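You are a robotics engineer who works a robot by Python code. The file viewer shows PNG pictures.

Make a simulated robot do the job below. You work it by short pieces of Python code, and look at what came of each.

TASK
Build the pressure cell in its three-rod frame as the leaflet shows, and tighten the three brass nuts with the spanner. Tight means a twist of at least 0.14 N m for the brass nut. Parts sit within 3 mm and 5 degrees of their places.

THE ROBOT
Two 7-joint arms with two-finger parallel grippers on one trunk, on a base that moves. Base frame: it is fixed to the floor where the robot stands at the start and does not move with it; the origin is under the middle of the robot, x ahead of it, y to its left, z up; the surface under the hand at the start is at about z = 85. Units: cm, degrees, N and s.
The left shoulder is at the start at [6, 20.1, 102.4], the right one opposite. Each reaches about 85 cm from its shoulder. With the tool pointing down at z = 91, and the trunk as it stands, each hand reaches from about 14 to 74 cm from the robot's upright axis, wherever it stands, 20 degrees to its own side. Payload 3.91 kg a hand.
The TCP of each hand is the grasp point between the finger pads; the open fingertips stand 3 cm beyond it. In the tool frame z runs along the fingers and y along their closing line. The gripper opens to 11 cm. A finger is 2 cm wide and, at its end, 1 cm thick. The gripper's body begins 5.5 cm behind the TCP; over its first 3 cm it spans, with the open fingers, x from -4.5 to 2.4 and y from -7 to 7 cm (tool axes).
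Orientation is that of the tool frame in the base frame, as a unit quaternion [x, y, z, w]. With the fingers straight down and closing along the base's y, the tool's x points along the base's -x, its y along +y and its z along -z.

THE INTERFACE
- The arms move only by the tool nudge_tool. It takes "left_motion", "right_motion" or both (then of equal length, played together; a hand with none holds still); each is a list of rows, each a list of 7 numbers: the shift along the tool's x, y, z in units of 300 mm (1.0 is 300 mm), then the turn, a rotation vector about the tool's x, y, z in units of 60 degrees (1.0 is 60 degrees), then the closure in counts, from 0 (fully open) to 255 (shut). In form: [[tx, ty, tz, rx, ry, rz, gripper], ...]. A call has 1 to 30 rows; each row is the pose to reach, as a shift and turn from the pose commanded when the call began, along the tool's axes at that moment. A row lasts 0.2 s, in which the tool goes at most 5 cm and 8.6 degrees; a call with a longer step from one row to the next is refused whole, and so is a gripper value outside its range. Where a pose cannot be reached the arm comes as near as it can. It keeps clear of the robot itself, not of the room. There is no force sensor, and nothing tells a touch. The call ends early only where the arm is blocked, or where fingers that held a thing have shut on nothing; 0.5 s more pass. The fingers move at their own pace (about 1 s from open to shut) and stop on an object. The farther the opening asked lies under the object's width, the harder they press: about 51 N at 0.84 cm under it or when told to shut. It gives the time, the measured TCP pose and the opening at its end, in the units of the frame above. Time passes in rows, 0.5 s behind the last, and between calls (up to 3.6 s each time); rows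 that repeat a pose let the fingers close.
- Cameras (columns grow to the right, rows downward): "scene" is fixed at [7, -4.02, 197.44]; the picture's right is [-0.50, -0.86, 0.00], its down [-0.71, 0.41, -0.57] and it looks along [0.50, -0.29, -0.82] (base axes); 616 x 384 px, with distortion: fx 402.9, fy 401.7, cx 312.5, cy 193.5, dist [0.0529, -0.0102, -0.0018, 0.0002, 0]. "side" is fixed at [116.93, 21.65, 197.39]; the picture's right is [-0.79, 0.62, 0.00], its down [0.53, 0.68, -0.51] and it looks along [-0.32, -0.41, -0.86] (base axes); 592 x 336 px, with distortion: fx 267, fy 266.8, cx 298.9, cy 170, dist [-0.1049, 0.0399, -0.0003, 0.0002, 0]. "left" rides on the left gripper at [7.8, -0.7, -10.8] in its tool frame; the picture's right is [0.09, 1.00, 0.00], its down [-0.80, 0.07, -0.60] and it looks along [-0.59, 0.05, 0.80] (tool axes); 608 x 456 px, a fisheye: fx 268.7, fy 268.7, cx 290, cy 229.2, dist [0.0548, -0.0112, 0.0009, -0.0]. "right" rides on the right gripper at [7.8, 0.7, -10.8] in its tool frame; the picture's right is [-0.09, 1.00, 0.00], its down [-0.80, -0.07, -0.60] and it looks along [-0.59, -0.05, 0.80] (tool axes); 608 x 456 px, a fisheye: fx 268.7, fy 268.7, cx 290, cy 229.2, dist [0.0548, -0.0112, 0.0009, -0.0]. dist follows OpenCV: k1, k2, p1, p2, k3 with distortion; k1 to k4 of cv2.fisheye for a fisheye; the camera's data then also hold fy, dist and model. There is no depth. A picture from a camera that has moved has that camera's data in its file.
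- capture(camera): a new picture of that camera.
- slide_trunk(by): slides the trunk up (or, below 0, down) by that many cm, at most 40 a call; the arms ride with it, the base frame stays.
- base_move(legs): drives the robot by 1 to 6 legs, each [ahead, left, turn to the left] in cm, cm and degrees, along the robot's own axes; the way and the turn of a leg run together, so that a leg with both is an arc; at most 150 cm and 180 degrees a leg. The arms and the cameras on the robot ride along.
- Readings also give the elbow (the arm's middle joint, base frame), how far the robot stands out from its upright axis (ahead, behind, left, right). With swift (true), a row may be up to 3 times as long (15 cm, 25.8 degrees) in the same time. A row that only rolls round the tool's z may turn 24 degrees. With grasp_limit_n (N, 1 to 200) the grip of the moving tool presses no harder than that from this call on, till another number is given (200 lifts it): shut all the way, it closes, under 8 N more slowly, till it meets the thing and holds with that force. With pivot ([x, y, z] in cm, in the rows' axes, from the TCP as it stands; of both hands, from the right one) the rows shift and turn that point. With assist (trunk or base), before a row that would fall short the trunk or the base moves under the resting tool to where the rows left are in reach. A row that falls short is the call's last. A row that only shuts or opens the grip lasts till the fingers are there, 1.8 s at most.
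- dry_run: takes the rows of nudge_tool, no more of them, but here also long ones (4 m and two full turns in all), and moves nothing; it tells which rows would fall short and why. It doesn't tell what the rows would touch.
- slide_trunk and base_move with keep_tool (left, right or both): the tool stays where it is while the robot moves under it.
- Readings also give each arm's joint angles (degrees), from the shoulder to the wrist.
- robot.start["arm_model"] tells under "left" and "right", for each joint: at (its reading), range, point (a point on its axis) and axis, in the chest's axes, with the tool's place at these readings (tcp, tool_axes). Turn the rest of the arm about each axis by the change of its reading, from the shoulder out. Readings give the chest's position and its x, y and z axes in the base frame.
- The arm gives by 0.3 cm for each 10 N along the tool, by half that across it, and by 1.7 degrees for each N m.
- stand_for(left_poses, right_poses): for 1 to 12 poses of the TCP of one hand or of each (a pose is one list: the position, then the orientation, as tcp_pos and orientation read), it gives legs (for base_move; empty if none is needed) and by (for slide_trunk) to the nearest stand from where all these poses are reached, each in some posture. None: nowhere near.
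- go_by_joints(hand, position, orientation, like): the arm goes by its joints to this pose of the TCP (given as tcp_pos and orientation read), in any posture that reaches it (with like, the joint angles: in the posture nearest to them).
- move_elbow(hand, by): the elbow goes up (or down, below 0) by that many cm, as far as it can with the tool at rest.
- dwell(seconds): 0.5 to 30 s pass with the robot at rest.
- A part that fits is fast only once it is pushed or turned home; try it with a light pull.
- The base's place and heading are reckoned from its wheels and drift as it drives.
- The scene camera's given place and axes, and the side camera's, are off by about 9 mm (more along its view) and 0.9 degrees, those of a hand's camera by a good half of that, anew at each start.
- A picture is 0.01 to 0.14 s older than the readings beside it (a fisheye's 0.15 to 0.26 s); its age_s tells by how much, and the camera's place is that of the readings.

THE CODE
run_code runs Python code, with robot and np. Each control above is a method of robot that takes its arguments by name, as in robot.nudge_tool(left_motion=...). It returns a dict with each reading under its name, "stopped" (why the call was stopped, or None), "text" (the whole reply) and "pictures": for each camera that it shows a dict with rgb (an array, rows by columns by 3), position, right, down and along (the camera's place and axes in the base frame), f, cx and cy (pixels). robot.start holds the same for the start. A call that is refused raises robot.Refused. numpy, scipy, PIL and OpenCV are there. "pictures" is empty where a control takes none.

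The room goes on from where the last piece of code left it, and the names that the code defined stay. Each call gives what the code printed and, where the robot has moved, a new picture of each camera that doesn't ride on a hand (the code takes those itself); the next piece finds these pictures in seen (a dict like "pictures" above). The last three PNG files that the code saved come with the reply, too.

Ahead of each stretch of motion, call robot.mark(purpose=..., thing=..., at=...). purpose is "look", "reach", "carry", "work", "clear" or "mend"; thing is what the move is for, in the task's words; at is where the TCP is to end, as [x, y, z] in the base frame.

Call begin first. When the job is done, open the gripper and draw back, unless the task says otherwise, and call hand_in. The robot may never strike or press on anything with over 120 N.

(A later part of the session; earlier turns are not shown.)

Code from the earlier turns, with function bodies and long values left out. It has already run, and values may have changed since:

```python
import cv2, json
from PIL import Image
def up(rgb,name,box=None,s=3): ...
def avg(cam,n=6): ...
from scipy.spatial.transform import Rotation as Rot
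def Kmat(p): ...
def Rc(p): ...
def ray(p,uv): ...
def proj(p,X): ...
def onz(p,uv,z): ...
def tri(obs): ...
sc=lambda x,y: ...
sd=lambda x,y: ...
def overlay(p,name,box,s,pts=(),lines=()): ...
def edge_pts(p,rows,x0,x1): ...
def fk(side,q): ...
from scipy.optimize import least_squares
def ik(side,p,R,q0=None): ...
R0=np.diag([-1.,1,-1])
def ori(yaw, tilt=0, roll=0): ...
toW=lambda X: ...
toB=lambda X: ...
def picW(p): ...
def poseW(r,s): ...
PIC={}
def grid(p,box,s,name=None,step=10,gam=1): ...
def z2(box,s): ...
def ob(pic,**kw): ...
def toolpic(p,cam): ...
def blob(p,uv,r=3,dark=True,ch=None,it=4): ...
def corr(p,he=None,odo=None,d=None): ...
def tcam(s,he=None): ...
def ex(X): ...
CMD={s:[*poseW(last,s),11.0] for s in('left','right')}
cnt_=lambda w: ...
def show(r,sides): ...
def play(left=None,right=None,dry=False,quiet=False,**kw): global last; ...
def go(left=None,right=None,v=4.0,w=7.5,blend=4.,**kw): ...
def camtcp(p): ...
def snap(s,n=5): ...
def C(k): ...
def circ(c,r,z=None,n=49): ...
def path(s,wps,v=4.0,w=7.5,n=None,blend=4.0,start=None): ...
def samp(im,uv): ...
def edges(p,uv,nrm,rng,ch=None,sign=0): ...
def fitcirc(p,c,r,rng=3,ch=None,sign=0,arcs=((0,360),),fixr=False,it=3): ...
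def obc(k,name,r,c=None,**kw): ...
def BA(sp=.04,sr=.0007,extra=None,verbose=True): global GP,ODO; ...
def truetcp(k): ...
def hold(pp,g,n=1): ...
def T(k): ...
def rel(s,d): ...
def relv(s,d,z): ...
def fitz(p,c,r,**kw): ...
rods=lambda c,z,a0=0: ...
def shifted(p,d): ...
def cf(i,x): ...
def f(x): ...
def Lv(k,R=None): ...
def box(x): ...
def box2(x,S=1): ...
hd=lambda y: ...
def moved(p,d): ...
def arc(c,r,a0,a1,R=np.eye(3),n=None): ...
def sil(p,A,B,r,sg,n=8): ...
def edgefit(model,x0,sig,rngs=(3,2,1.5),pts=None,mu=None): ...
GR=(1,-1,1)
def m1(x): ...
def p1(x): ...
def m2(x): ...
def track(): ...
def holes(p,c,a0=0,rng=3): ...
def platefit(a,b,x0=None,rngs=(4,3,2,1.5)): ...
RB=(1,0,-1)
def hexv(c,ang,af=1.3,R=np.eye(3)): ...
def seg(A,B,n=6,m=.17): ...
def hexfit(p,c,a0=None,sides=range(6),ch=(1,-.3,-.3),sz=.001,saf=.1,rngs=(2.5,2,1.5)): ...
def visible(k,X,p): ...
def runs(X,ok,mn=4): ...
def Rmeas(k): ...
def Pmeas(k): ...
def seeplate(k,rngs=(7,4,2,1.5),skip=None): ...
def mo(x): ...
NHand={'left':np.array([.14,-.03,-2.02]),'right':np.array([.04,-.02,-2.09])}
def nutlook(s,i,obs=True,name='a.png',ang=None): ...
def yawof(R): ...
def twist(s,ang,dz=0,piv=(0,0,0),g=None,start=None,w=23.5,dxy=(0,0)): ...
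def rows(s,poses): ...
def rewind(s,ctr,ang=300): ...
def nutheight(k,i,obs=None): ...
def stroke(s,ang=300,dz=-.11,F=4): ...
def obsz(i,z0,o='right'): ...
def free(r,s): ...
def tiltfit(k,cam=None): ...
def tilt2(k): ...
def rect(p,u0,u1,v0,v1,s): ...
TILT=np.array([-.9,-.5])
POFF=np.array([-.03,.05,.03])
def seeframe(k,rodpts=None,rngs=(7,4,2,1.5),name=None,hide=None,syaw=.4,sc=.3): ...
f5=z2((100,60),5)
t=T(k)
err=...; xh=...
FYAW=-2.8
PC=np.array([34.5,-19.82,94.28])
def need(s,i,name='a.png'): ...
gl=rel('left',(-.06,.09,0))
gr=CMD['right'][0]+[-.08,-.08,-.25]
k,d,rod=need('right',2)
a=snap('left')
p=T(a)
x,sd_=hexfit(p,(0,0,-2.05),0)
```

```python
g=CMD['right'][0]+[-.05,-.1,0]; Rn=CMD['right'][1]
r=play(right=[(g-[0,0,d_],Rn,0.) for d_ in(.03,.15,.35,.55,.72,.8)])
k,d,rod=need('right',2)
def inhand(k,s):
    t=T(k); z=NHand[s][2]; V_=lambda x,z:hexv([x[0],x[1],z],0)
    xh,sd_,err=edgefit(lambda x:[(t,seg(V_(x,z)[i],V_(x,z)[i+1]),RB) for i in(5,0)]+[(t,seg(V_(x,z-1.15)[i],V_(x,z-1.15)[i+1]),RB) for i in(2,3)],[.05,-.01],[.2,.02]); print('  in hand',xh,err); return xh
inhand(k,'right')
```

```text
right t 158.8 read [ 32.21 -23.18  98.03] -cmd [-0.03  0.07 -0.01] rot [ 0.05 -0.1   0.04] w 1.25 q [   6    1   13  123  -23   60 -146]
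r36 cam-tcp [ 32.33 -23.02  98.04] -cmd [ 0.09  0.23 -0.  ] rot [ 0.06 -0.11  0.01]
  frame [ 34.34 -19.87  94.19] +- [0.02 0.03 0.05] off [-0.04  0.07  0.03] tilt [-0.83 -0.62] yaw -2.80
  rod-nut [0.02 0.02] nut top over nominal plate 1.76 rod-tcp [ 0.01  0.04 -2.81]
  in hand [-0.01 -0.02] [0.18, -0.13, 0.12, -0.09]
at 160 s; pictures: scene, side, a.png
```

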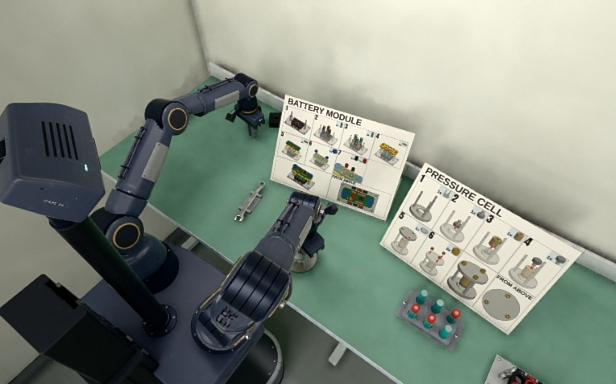

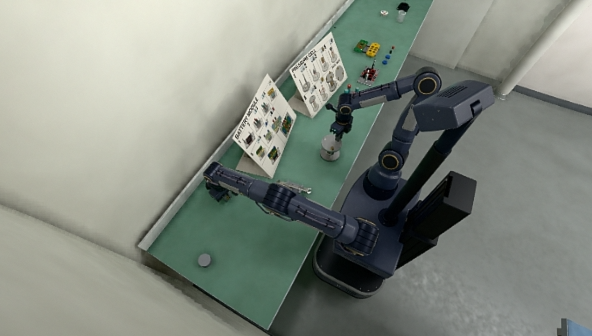

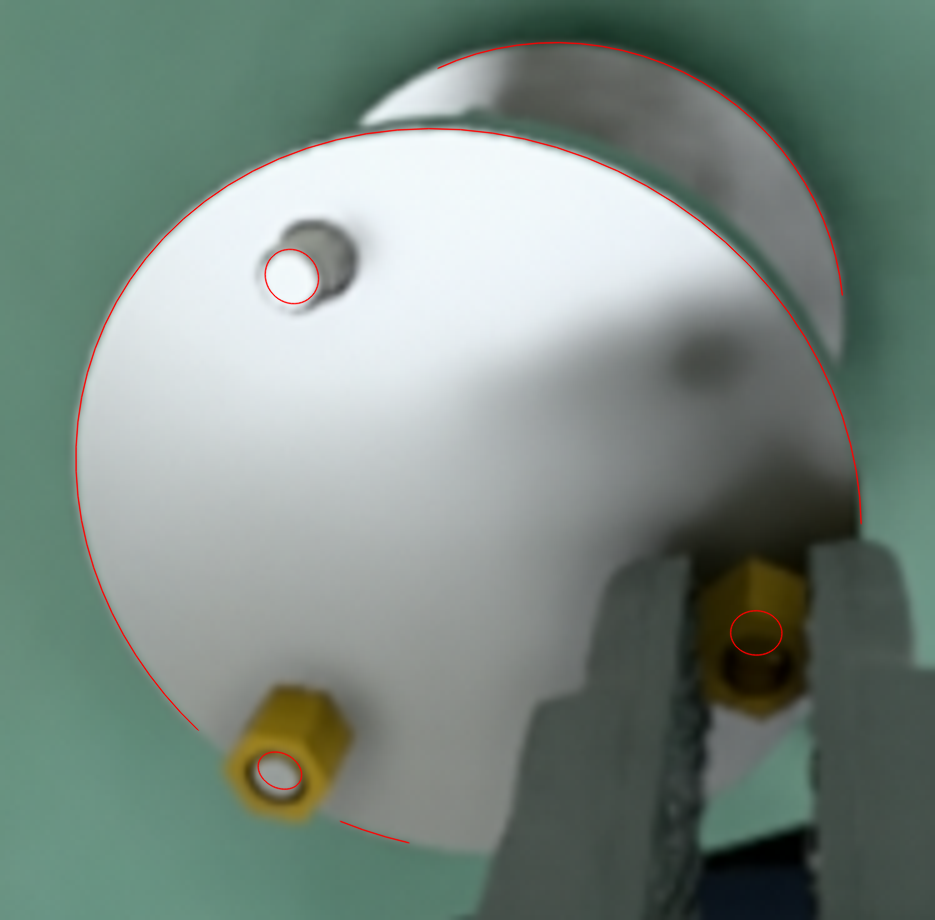

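```python
robot.mark(purpose='work',thing='brass nut',at=toB(CMD['right'][0]-[0,0,.5]))
st=(CMD['right'][0]-[0,0,.12],Rn,0.); pp=[st]+twist('right',-300,-.14,(-.06,0),start=st); play(right=pp,dry=True)
r=play(right=pp)
k,d,rod=need('right',2,'b.png'); inhand(k,'right')
CT=np.array([32.32,-23.22,97.85]); pr=rewind('right',CT)
pl=path('left',[((63,24.5,95),ori(-8),0),((47,13,98.5),ori(-10),0),((36,0.5,97.5),ori(-10),0)],n=len(pr))
r=play(left=pl,right=pr)
k,d,rod=need('right',2); a=snap('left')
def nutheight(k,i):
    p,x=seeframe(k); q=shifted(p,-x[:3]); rod=rods((0,0),1.5,FYAW)[i]; yaw=yawof(Rmeas(k))
    x,sd_=hexfit(q,rod,None,ch=(1,0,-1),saf=.02); d=x[:3]-q['position']; t=(rod-q['position'])[:2]@d[:2]/(d[:2]@d[:2]); X=q['position']+t*d
    print('  nut top',X,'off axis',(X-rod)[:2],'hex angle %.1f'%(x[3]%60),'vs hand %.1f'%((x[3]-yaw+30)%60-30)); return q,x,X[2],(x[3]-yaw+30)%60-30
nutheight(k,2)
grid(PIC[a],(0,90,330,290),5,'c.png',gam=.7);
```

```text
every row is in reach
  right t 164.0 read [ 32.41 -23.27  97.86] -cmd [0.16 0.03 0.08] rot [-0.06 -0.09 -0.2 ] w 1.25 q [ -1   2   5 123 -24  60 154]
r37 cam-tcp [ 32.33 -23.16  97.95] -cmd [0.07 0.15 0.17] rot [-0.06 -0.07 -0.13]
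  frame [ 34.51 -20.08  94.23] +- [0.03 0.03 0.04] off [-0.03  0.05  0.03] tilt [-0.9 -0.5] yaw -2.80
  rod-nut [ 0.1  -0.05] nut top over nominal plate 1.59 rod-tcp [ 0.08 -0.06 -2.64]
  in hand [ 0.01 -0.01] [0.49, 0.29, 0.3, 0.37]
  left t 168.3 read [35.94  0.46 97.76] -cmd [-0.06 -0.04  0.26] rot [-0.16  0.05  0.18] w 1.29 q [-34  28   5 106 -21  61  42]
  right t 168.3 read [ 32.04 -23.45  97.68] -cmd [-0.28 -0.23 -0.17] rot [-0.51  0.27  0.2 ] w 2.24 q [   4    2   10  123  -24   60 -146]
r38 cam-tcp [ 32.18 -23.54  97.79] -cmd [-0.14 -0.32 -0.06] rot [-0.45  0.28  0.09]
  frame [ 34.5  -19.88  94.39] +- [0.03 0.06 0.13] off [-0.03  0.02  0.03] tilt [-0.66 -0.51] yaw -2.80
  rod-nut [0.35 0.42] nut top over nominal plate 1.26 rod-tcp [ 0.33  0.42 -2.31]
l49 cam-tcp [35.87  0.43 97.78] -cmd [-0.13 -0.07  0.28] rot [-0.04  0.1   0.08]
  frame [ 34.5  -19.88  94.39] +- [0.03 0.06 0.13] off [-0.03  0.02  0.03] tilt [-0.66 -0.51] yaw -2.80
  nut top [-2.26 -3.68  1.23] off axis [-0.2  -0.49] hex angle 20.0 vs hand -25.1
at 168 s; pictures: scene, side, b.png, a.png, c.png
```

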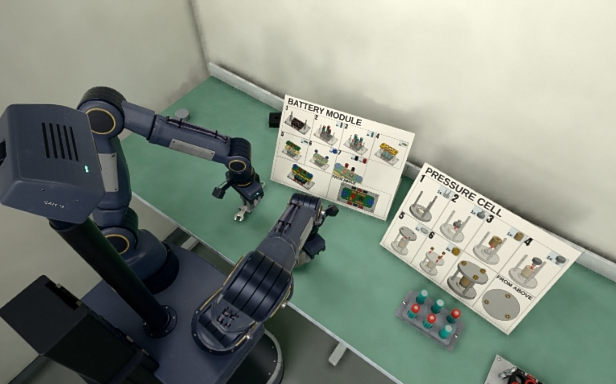

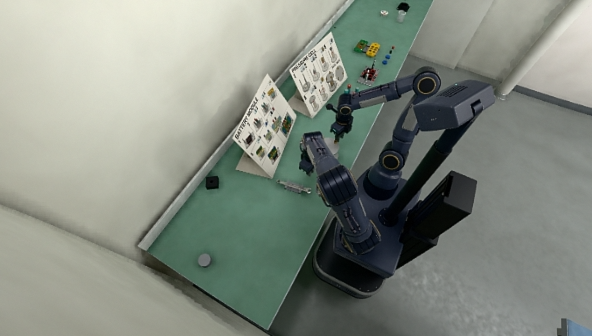

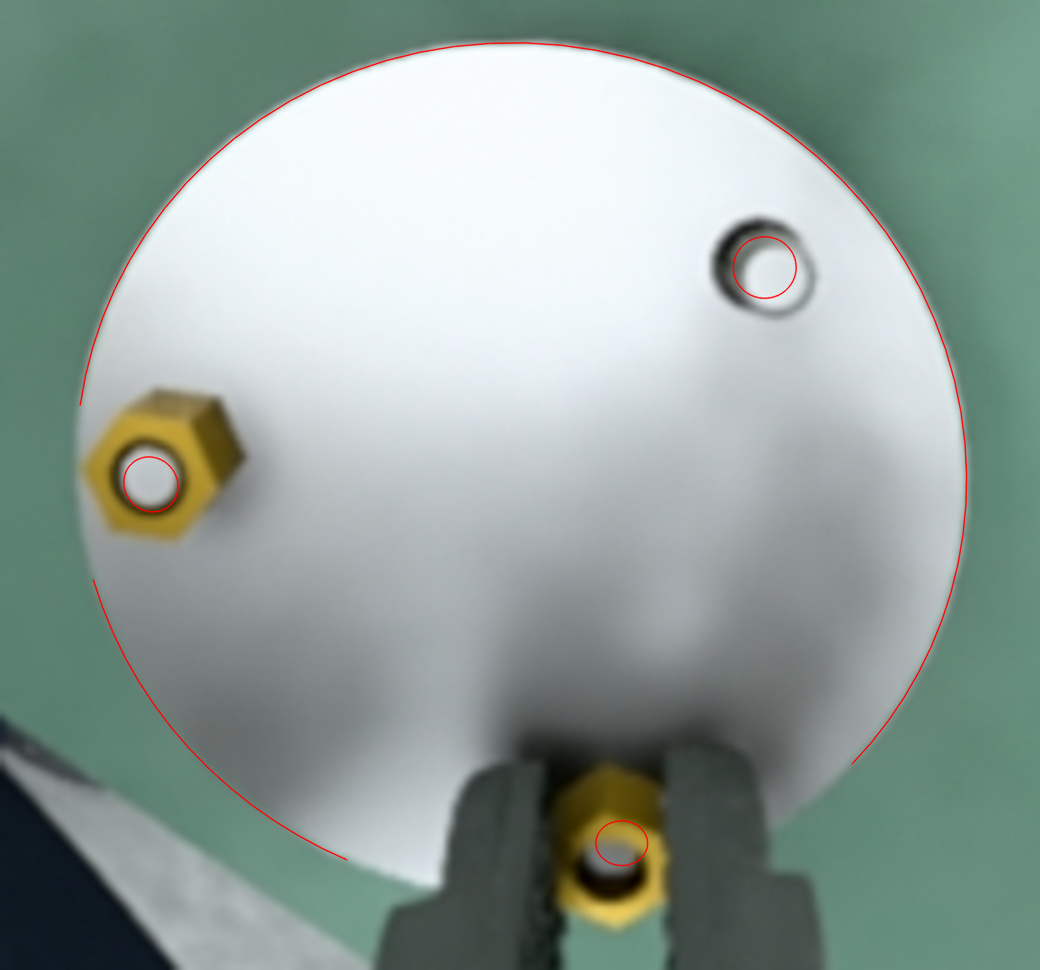

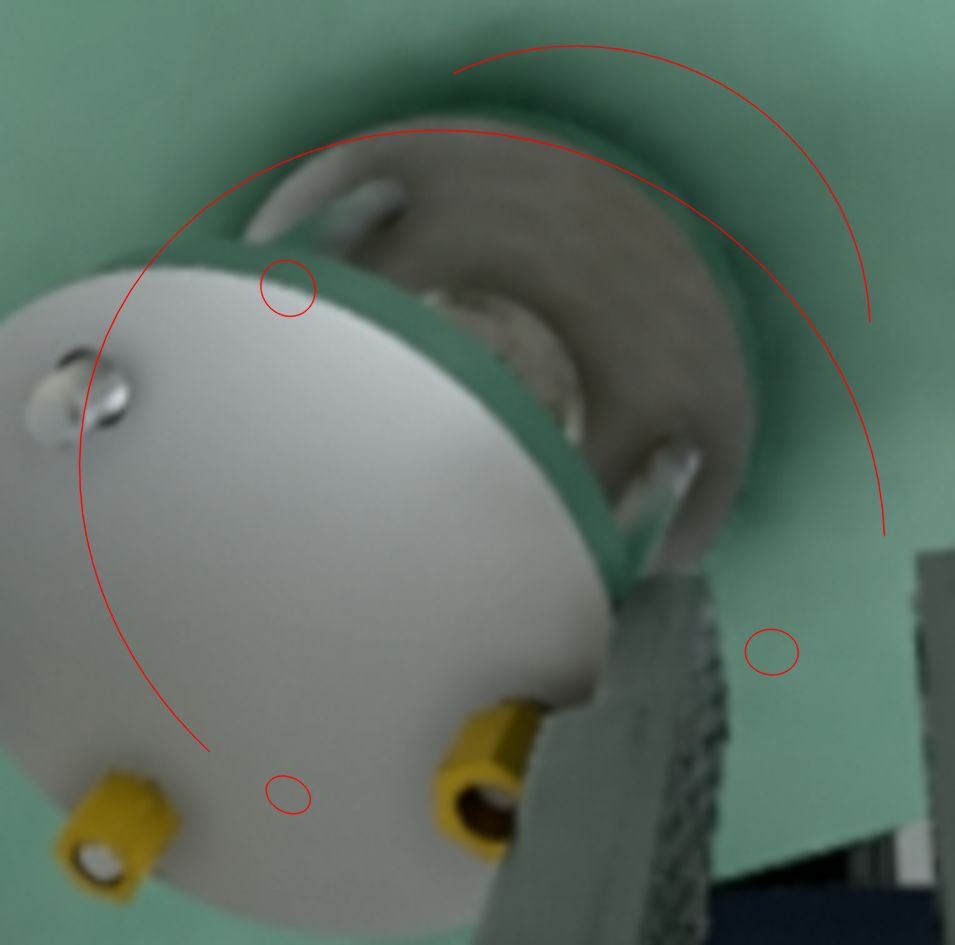

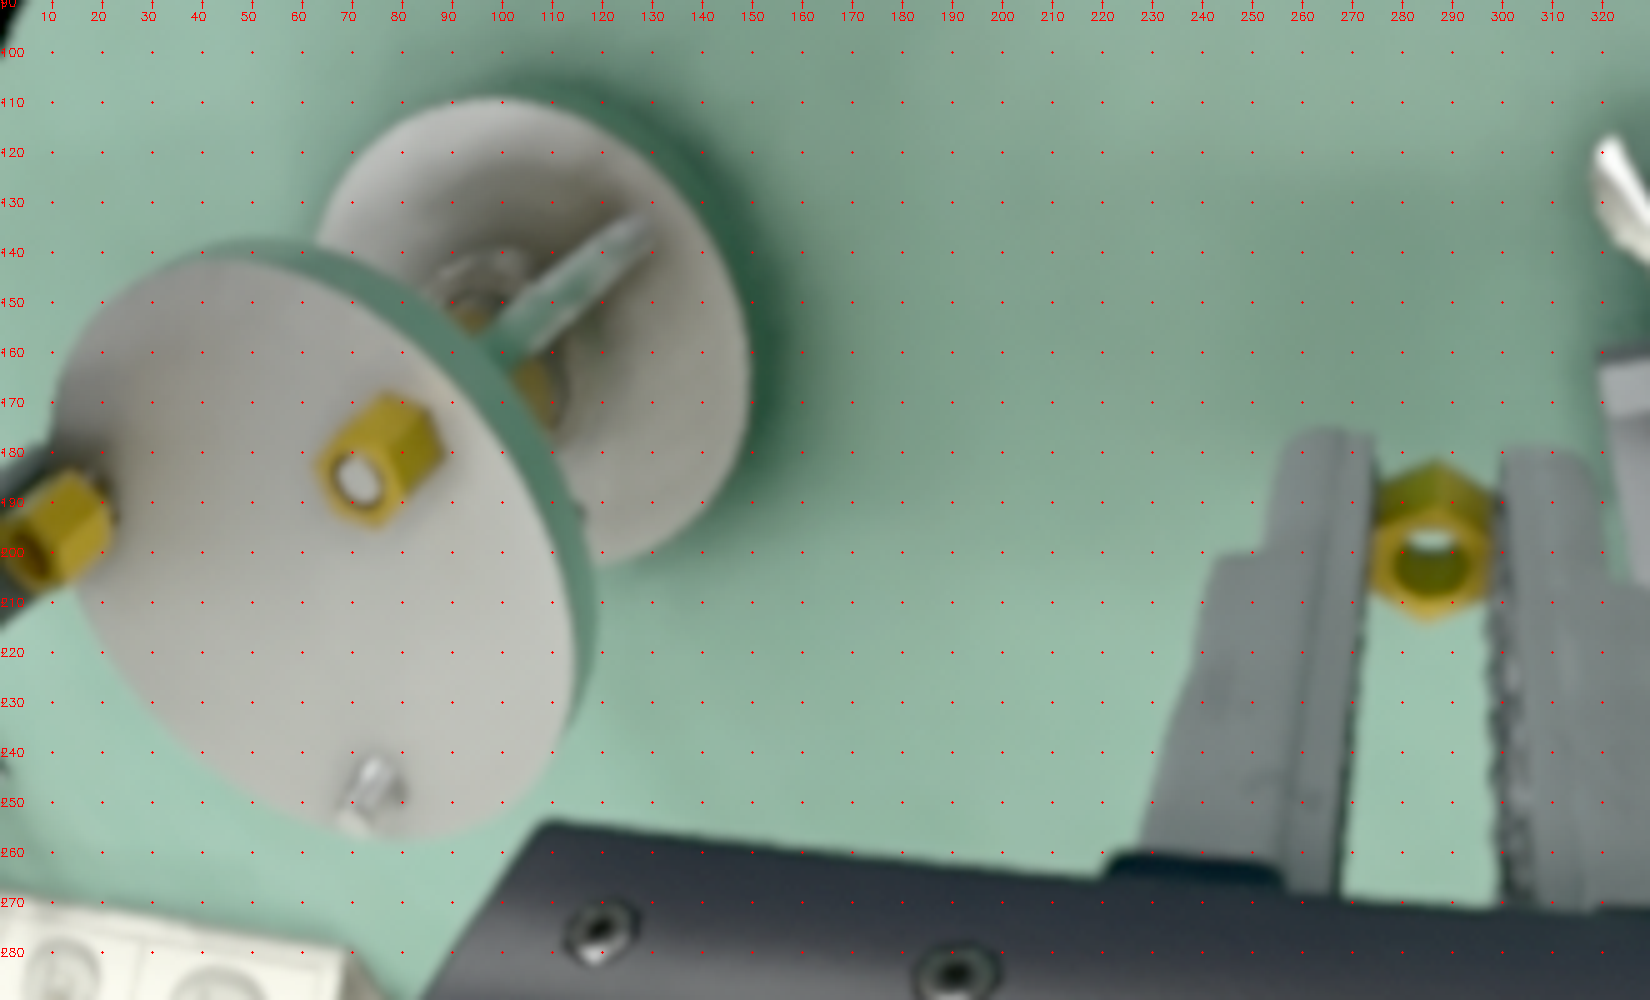

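```python
print(r['text'])
last=robot.dwell(seconds=.5); show(last,['left','right'])
a=snap('left');b=snap('right')
grid(PIC[a],(0,90,200,290),6,'a.png',gam=.7); grid(PIC[b],(60,60,330,280),5,'b.png',gam=.7)
Image.fromarray(np.hstack([grid(avg('side',2),(305,110,365,170),12),grid(avg('scene',2),(265,215,335,275),12)])).save('c.png')
```

```text
time_s: 168.3
left_tcp_pos: [75.65, -23.43, 97.76]
left_orientation: [0.615, 0.788, -0.001, -0.001]
left_width: 1.29
left_joint angles: [-34.0, 27.9, 5.3, 106.1, -20.6, 60.6, 41.6]
left_elbow: [88.46, 1.03, 133.34]
right_tcp_pos: [52.21, -29.54, 97.68]
right_orientation: [0.761, -0.649, -0.004, 0.003]
right_width: 2.24
right_joint angles: [3.7, 1.9, 9.9, 123.2, -24.2, 59.8, -145.6]
right_elbow: [34.27, -10.2, 134.13]
left joints allow a turn about the tool's z of: [250.0, -200.0]
right joints allow a turn about the tool's z of: [310.0, -20.0]
trunk travel left (down, up): [-46.8, 12.2]
robot x, y, heading: [60.57, 9.51, -66.0]
stands out: [42.6, 28.7, 29.6, 38.7]
chest position: [60.32, 9.26, 102.38]
chest axes: [[0.4049, -0.9144, -0.0011], [0.9144, 0.4049, 0.0013], [-0.0007, -0.0015, 1.0]]
  left t 168.8 read [35.94  0.46 97.77] -cmd [-0.06 -0.04  0.27] rot [-0.16  0.05  0.18] w 1.29 q [-34  28   5 106 -21  61  42]
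  right t 168.8 read [ 32.03 -23.44  97.68] -cmd [-0.29 -0.22 -0.17] rot [-0.51  0.27  0.2 ] w 2.24 q [   4    2   10  123  -24   60 -146]
l50 cam-tcp [35.87  0.42 97.78] -cmd [-0.13 -0.08  0.28] rot [-0.03  0.08  0.09]
r39 cam-tcp [ 32.18 -23.54  97.78] -cmd [-0.14 -0.32 -0.07] rot [-0.45  0.28  0.09]
at 169 s; pictures: scene, side, a.png, b.png, c.png
```

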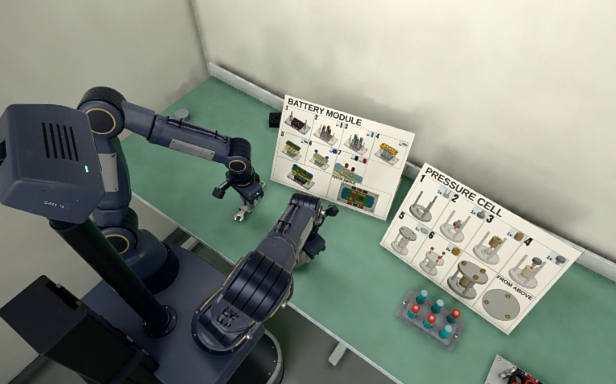

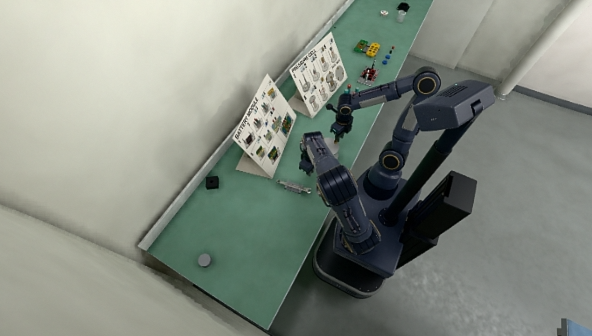

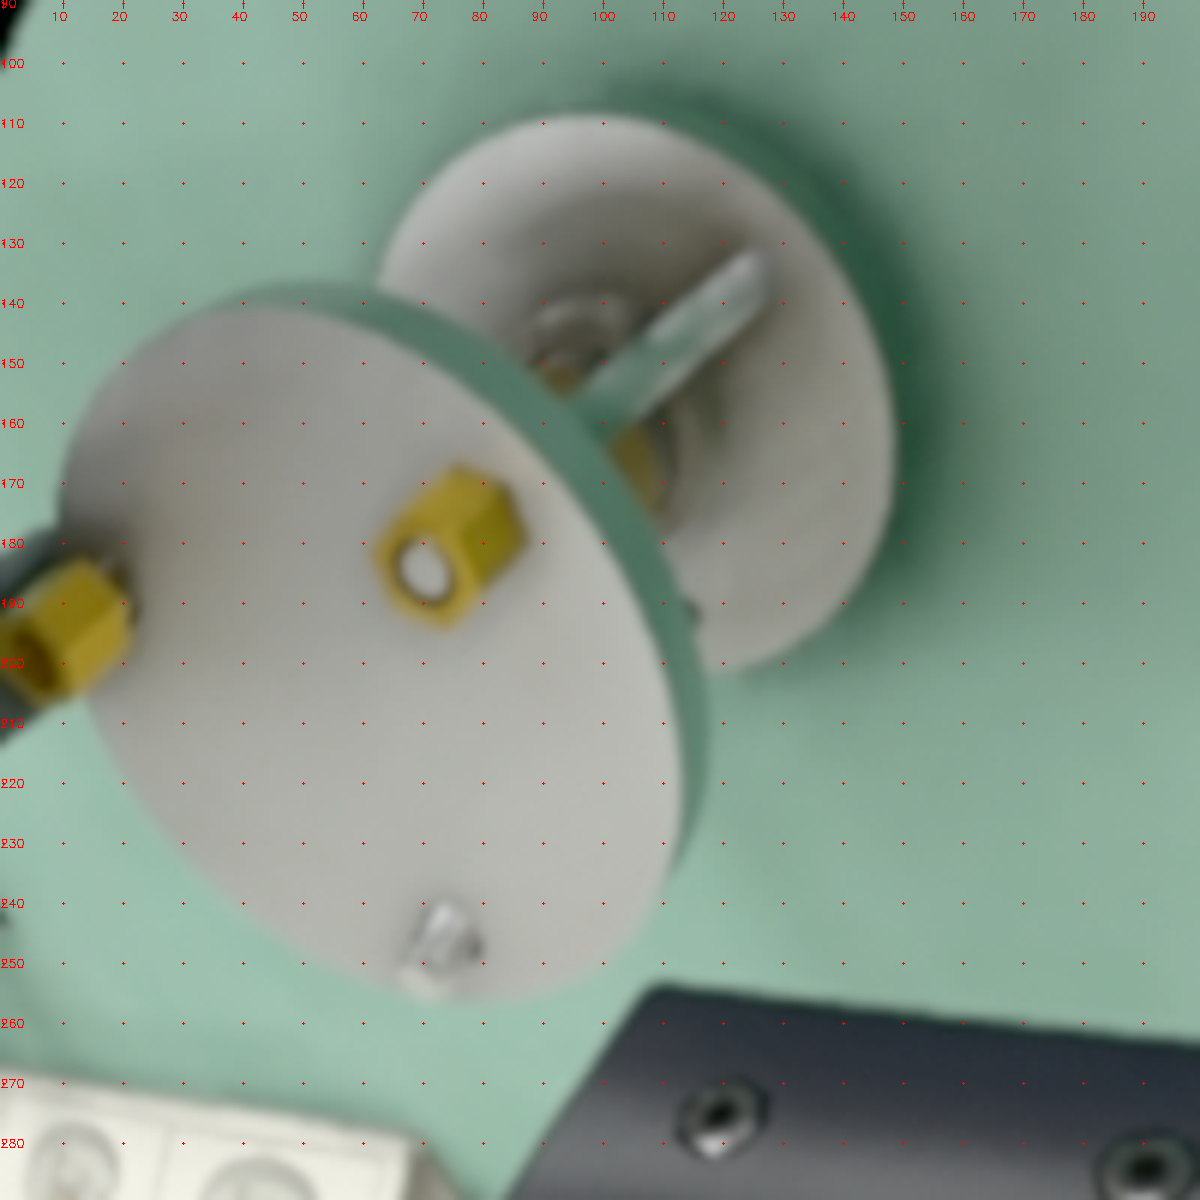

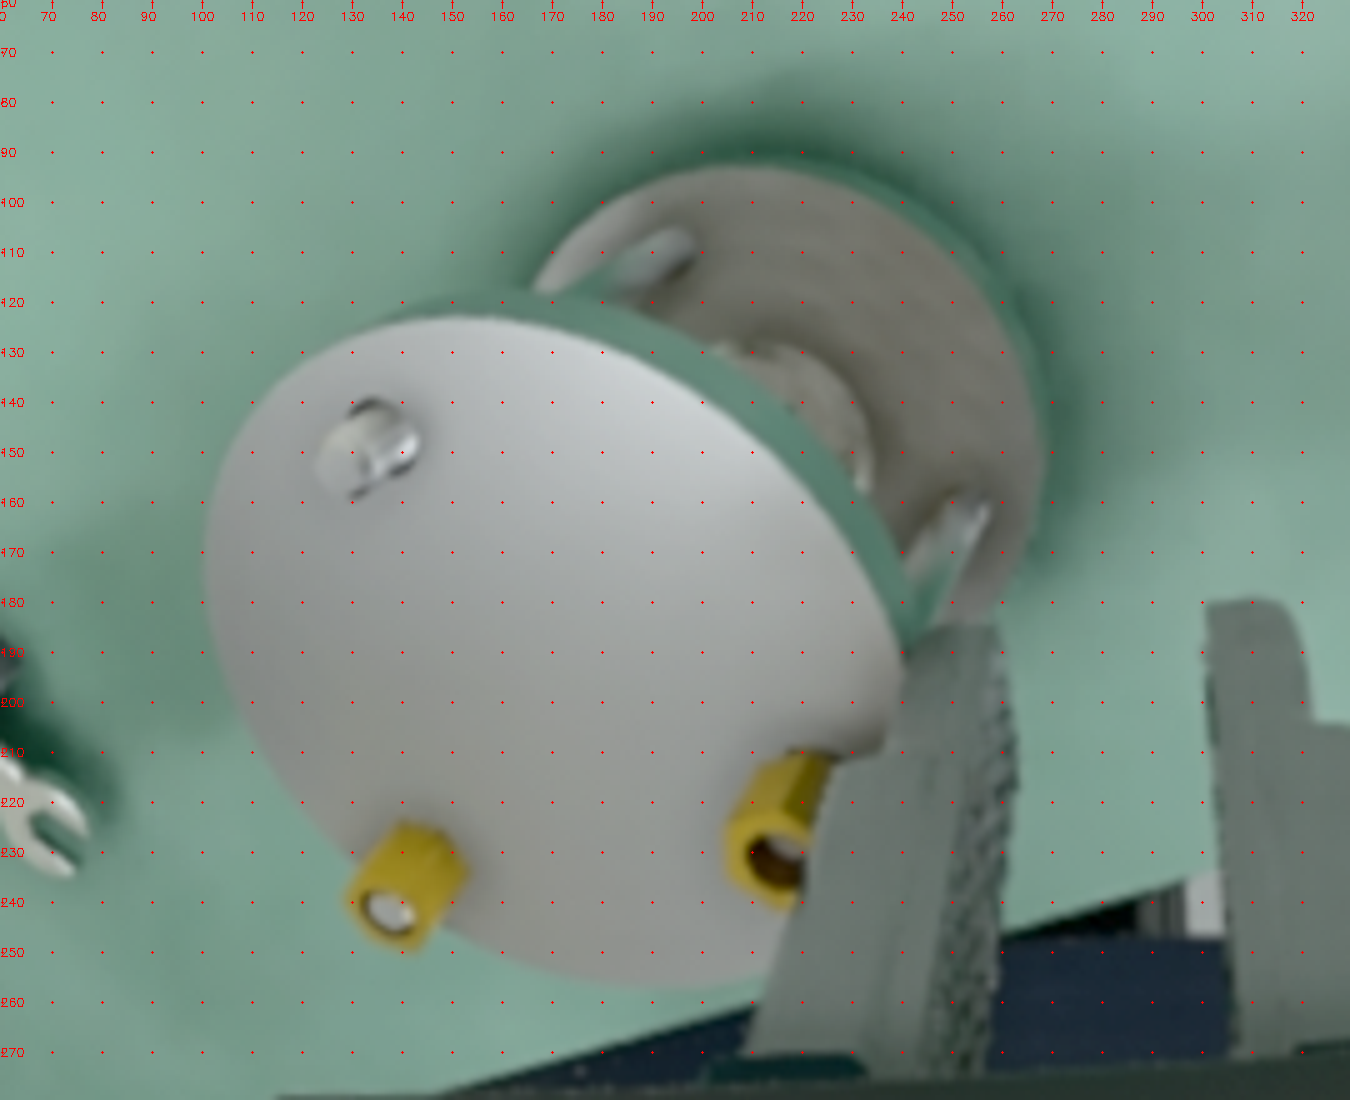

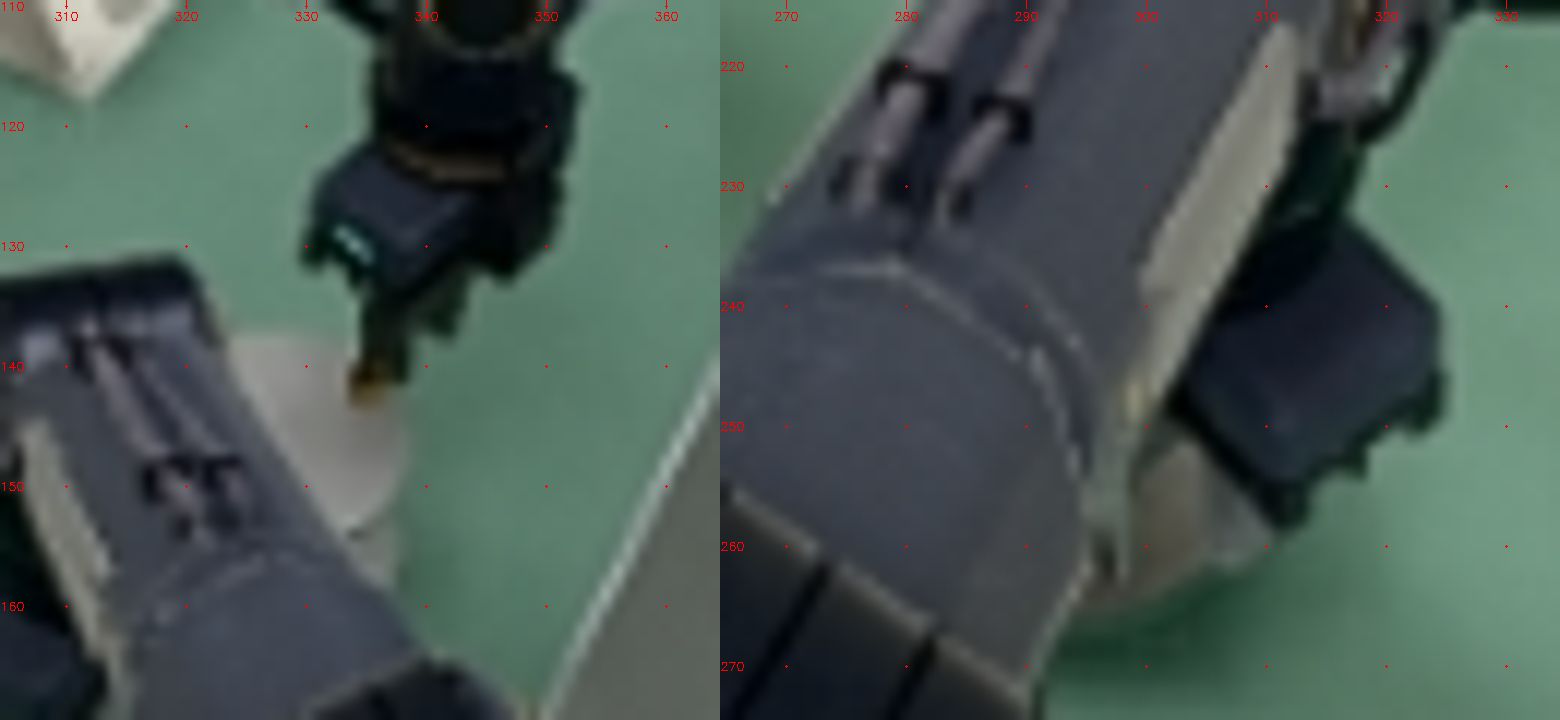

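```python
cl=shifted(Lv(a,Rmeas(a)),Pmeas(a)); cr=shifted(Lv(b,Rmeas(b)),Pmeas(b))
fa=z2((0,90),6); fb=z2((60,60),5)
Rd=np.array(rods((0,0),0,0)); Z=np.array([0,0,1.])
OB=[(0,Rd[1]+9.42*Z,fa(427,571)),(0,Rd[0]+9.42*Z,fa(420,985)),(0,Rd[2]+10.0*Z,fa(30,665)),(0,Rd[1],fa(752,272)),(1,Rd[1]+9.42*Z,fb(390,910)),(1,Rd[0]+9.42*Z,fb(343,472)),(1,Rd[2]+10*Z,fb(780,862)),(1,Rd[0],fb(676,246)),(1,Rd[2],fb(970,512))]
def fp(x):
    R=Rot.from_rotvec(x[3:6],degrees=True).as_matrix(); cams=[moved(cl,np.r_[x[6:9],0,0,0]),cr]
    return np.concatenate([(proj(cams[i],x[:3]+R@X)-uv)/.6 for i,X,uv in OB])
s_=least_squares(lambda x:np.r_[fp(x),x[6:]/.15],[34.5,-19.8,86.5,0,0,0,0,0,0]); print(s_.x,np.abs(s_.fun).max())
def m(x):
    R=Rot.from_rotvec(x[3:6],degrees=True).as_matrix(); l=moved(cl,np.r_[x[6:9],0,0,0]); c=x[:3]; t=c+8.4*R[:,2]
    return [(l,arc(c,5,0,200,R),GR),(l,arc(t,5,-80,215,R),GR),(cr,arc(c,5,-110,15,R),GR),(cr,arc(t,5,-85,95,R),GR)]
x,sd_,err=edgefit(m,s_.x,[1,1,1,5,5,5,.15,.15,.15],pts=fp); print(x,err)
R=Rot.from_rotvec(x[3:6],degrees=True).as_matrix(); n=R[:,2]; print('tilt',np.degrees(np.arccos(n[2])),'toward',np.degrees(np.arctan2(n[1],n[0])))
B_=arc(x[:3]-1.2*n,5,0,360,R,361); low=B_[B_[:,2].argmin()]; print('lowest',low,'nutR top',x[:3]+R@(Rd[2]+10*Z),'tcp',Pmeas(b))
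dn=np.r_[n[:2]/np.linalg.norm(n[:2]),0]; cup_=low-5*dn; print('centre when upright',cup_,'nutR then',rods(cup_,95.8,x[5])[2])
Tm=(Rmeas(b)@R0).T; print('nut in hand frame: top',Tm@(x[:3]+R@(Rd[2]+10*Z)-Pmeas(b)),'bottom',Tm@(x[:3]+R@(Rd[2]+8.8*Z)-Pmeas(b)))
print((arc(x[:3]+8.4*n,5,200,300,R,11)-Pmeas(b))@Tm.T)
M=m(x); Image.fromarray(np.hstack([overlay(M[0][0],None,(0,90,180,280),5,[],[X for p,X,_ in M[:2]]),overlay(cr,None,(90,80,280,270),5,[],[X for p,X,_ in M[2:]])])).save('a.png')
```

```text
[ 34.26 -17.75  86.56  -6.55   1.48  -4.46  -0.4   -0.11  -0.07] 2.637069783190854
[ 34.34 -17.74  86.62  -6.96   1.04  -3.92  -0.33  -0.18  -0.07] [-0.14, 0.24, -0.21, 0.24]
tilt 7.0382921916696635 toward 79.51234907416958
lowest [ 35.25 -13.02  84.81] nutR top [ 32.44 -19.67  96.97] tcp [ 32.1  -23.49  97.73]
centre when upright [ 34.34 -17.93  84.81] nutR then [ 32.22 -21.08  95.8 ]
nut in hand frame: top [ 0.65 -3.79 -0.73] bottom [ 0.64 -3.66 -1.93]
[[ 3.68 -4.62 -2.47]
 [ 3.17 -3.92 -2.39]
 [ 2.55 -3.32 -2.31]
 [ 1.82 -2.84 -2.25]
 [ 1.03 -2.48 -2.2 ]
 [ 0.18 -2.27 -2.16]
 [-0.69 -2.21 -2.15]
 [-1.55 -2.3  -2.15]
 [-2.39 -2.54 -2.17]
 [-3.18 -2.92 -2.2 ]
 [-3.88 -3.43 -2.25]]
at 169 s; pictures: a.png
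```

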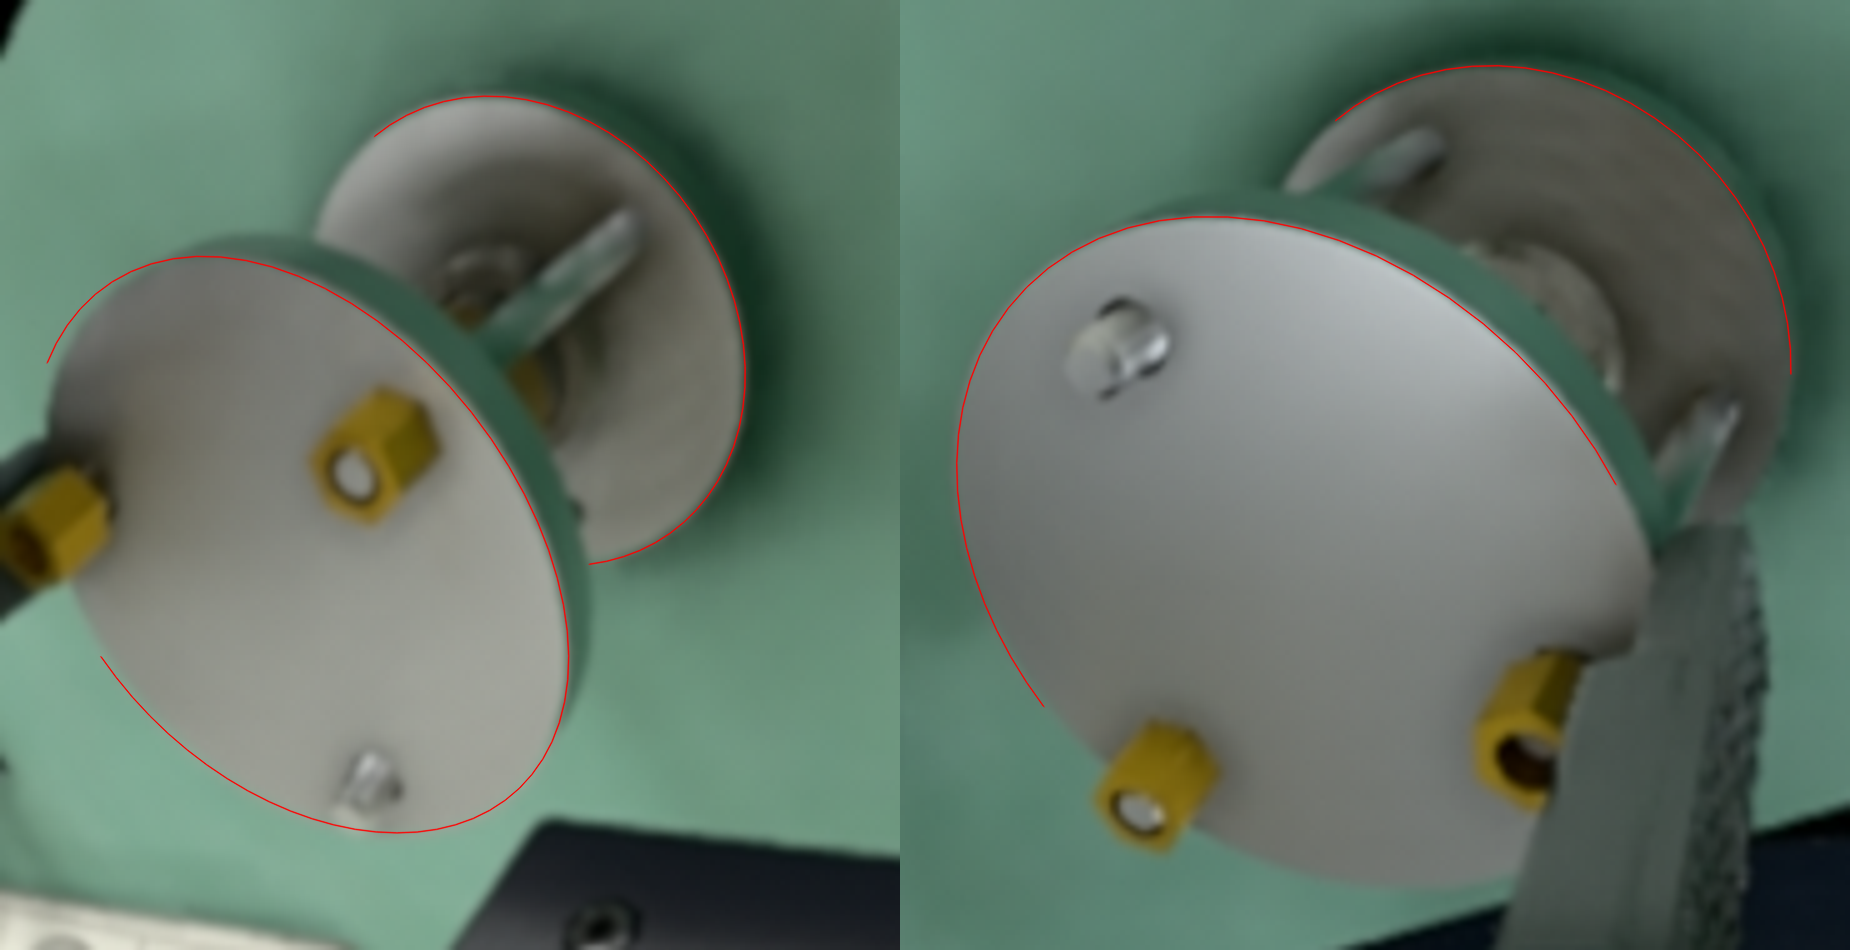

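```python
c0=CMD['right'][0].copy()
robot.mark(purpose='mend',thing='three-rod frame',at=toB(c0-1.9*dn-[0,0,1.1]))
r=go(right=[(c0-1.15*dn-[0,0,1.0],None,None),(c0-1.9*dn-[0,0,1.1],None,None)],v=.22,blend=.3)
last=robot.dwell(seconds=.5)
a=snap('left');b=snap('right'); PC=np.array([34.4,-17.93,94.28]); FYAW=-4.
p,x=seeframe(b,name='a.png',rngs=(8,6,4,2,1.5))
PC=np.array([34.7,-17.8,94.28]); p,x=seeframe(a,name='b.png',rngs=(8,6,4,2,1.5))
```

```text
right t 171.6 read [ 32.02 -24.99  96.58] -cmd [ 0.05  0.09 -0.17] rot [ 0.    0.   -0.12] w 2.34 q [   6    1    8  124  -24   57 -149]
l51 cam-tcp [35.91  0.55 97.6 ] -cmd [-0.09  0.05  0.1 ] rot [-0.08  0.01  0.16]
r40 cam-tcp [ 31.92 -25.04  96.72] -cmd [-0.05  0.05 -0.03] rot [-0.03 -0.11 -0.19]
  frame [ 34.47 -17.82  94.3 ] +- [0.03 0.03 0.06] off [-0.01  0.05  0.03] tilt [-0.91 -1.59] yaw -4.00
  frame [ 34.75 -17.85  94.31] +- [0.02 0.03 0.04] off [-0.02  0.05  0.05] tilt [-1.26 -1.07] yaw -4.00
at 172 s; pictures: scene, side, a.png, b.png
```

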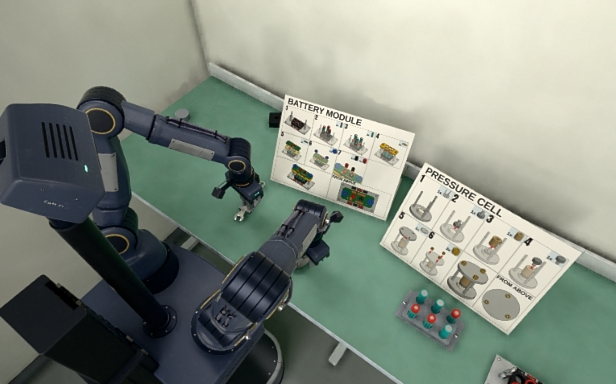

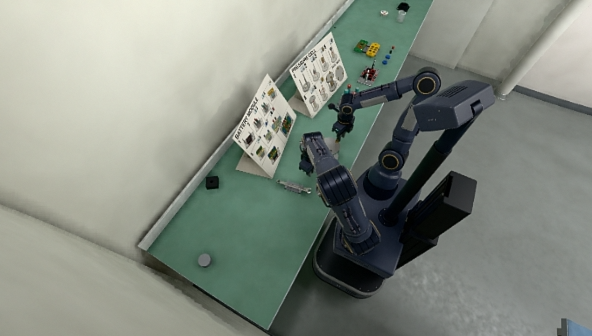

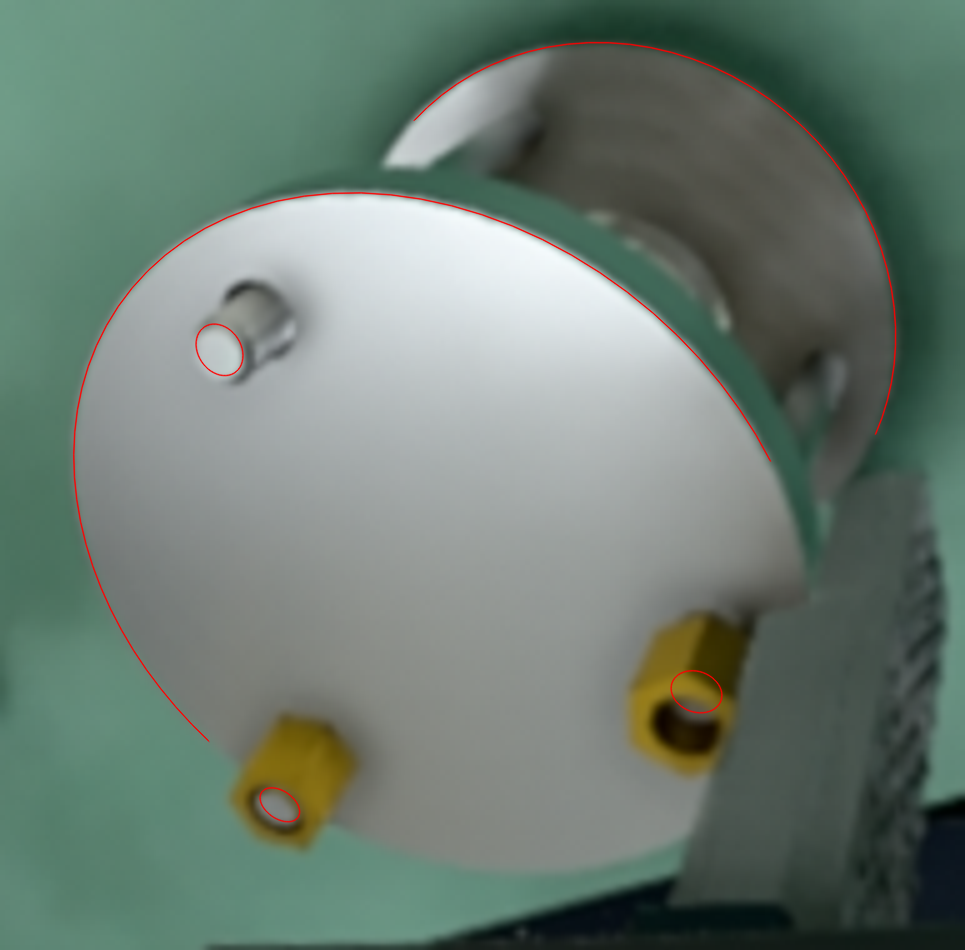

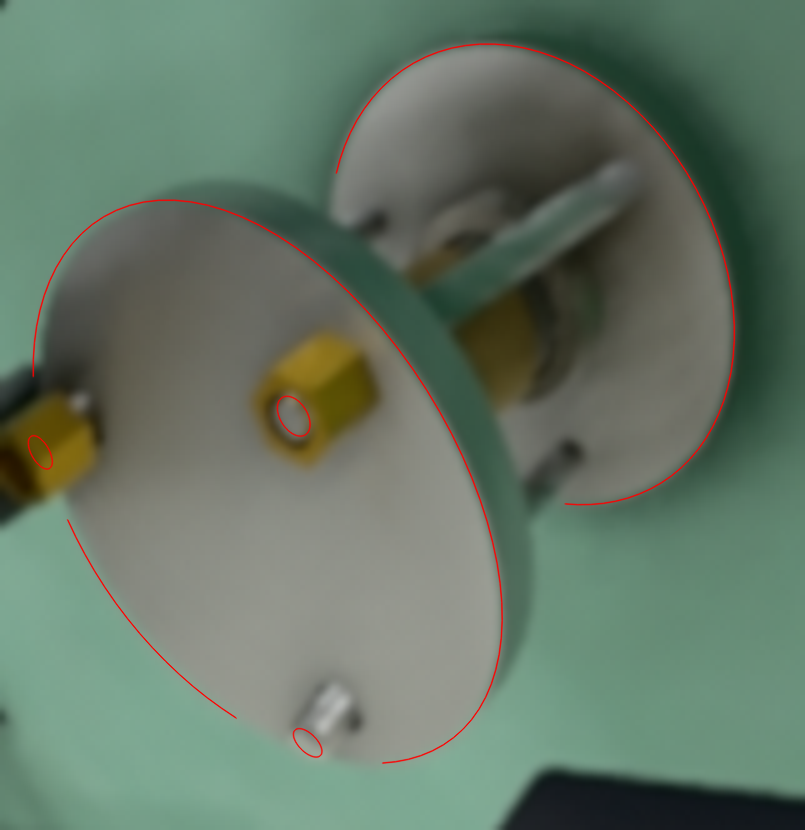

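```python
PC=np.array([34.52,-17.83,94.3]); TILT=np.array([-1.,-.9])
q,x,h,da=nutheight(b,2); overlay(q,'b.png',(200,215,260,270),10,[],[hexv(x[:3],x[3])])
yw=165+((x[3]-165+52)%60-52); print('yaw',yw)
CT=np.array([32.36,-21.04,97.85]); c0=CMD['right'][0]
robot.mark(purpose='mend',thing='brass nut',at=toB(CT))
r=go(right=[((c0[0],c0[1]-.1,100),None,3.),((CT[0],CT[1],100),ori(yw),3.),(CT,ori(yw),3.)],v=1.8,blend=1.)
k,d,rod=need('right',2); q,x,h,da=nutheight(k,2); overlay(q,'c.png',(245,165,315,235),10,[],[hexv(x[:3],x[3])]);
```

```text
frame [ 34.47 -17.82  94.3 ] +- [0.03 0.03 0.07] off [-0.01  0.05  0.03] tilt [-0.95 -1.57] yaw -4.00
  nut top [-2.14 -3.16  1.66] off axis [-0.01 -0.01] hex angle 28.2 vs hand -16.7
yaw 148.16623761936881
  right t 174.2 read [ 32.41 -21.    97.71] -cmd [ 0.05  0.04 -0.14] rot [0.04 0.25 0.09] w 2.94 q [   1    4   12  123  -24   60 -124]
r41 cam-tcp [ 32.44 -20.95  97.83] -cmd [ 0.08  0.09 -0.02] rot [0.03 0.2  0.08]
  frame [ 34.47 -17.84  94.29] +- [0.03 0.02 0.04] off [0.01 0.07 0.03] tilt [-0.78 -1.6 ] yaw -4.00
  rod-nut [-0.06 -0.03] nut top over nominal plate 1.39 rod-tcp [-0.08 -0.01 -2.44]
  frame [ 34.47 -17.84  94.29] +- [0.03 0.02 0.04] off [0.01 0.07 0.03] tilt [-0.78 -1.6 ] yaw -4.00
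  nut top [-2.14 -3.17  1.7 ] off axis [-0.02 -0.02] hex angle 29.3 vs hand 1.1
at 174 s; pictures: scene, side, b.png, a.png, c.png
```

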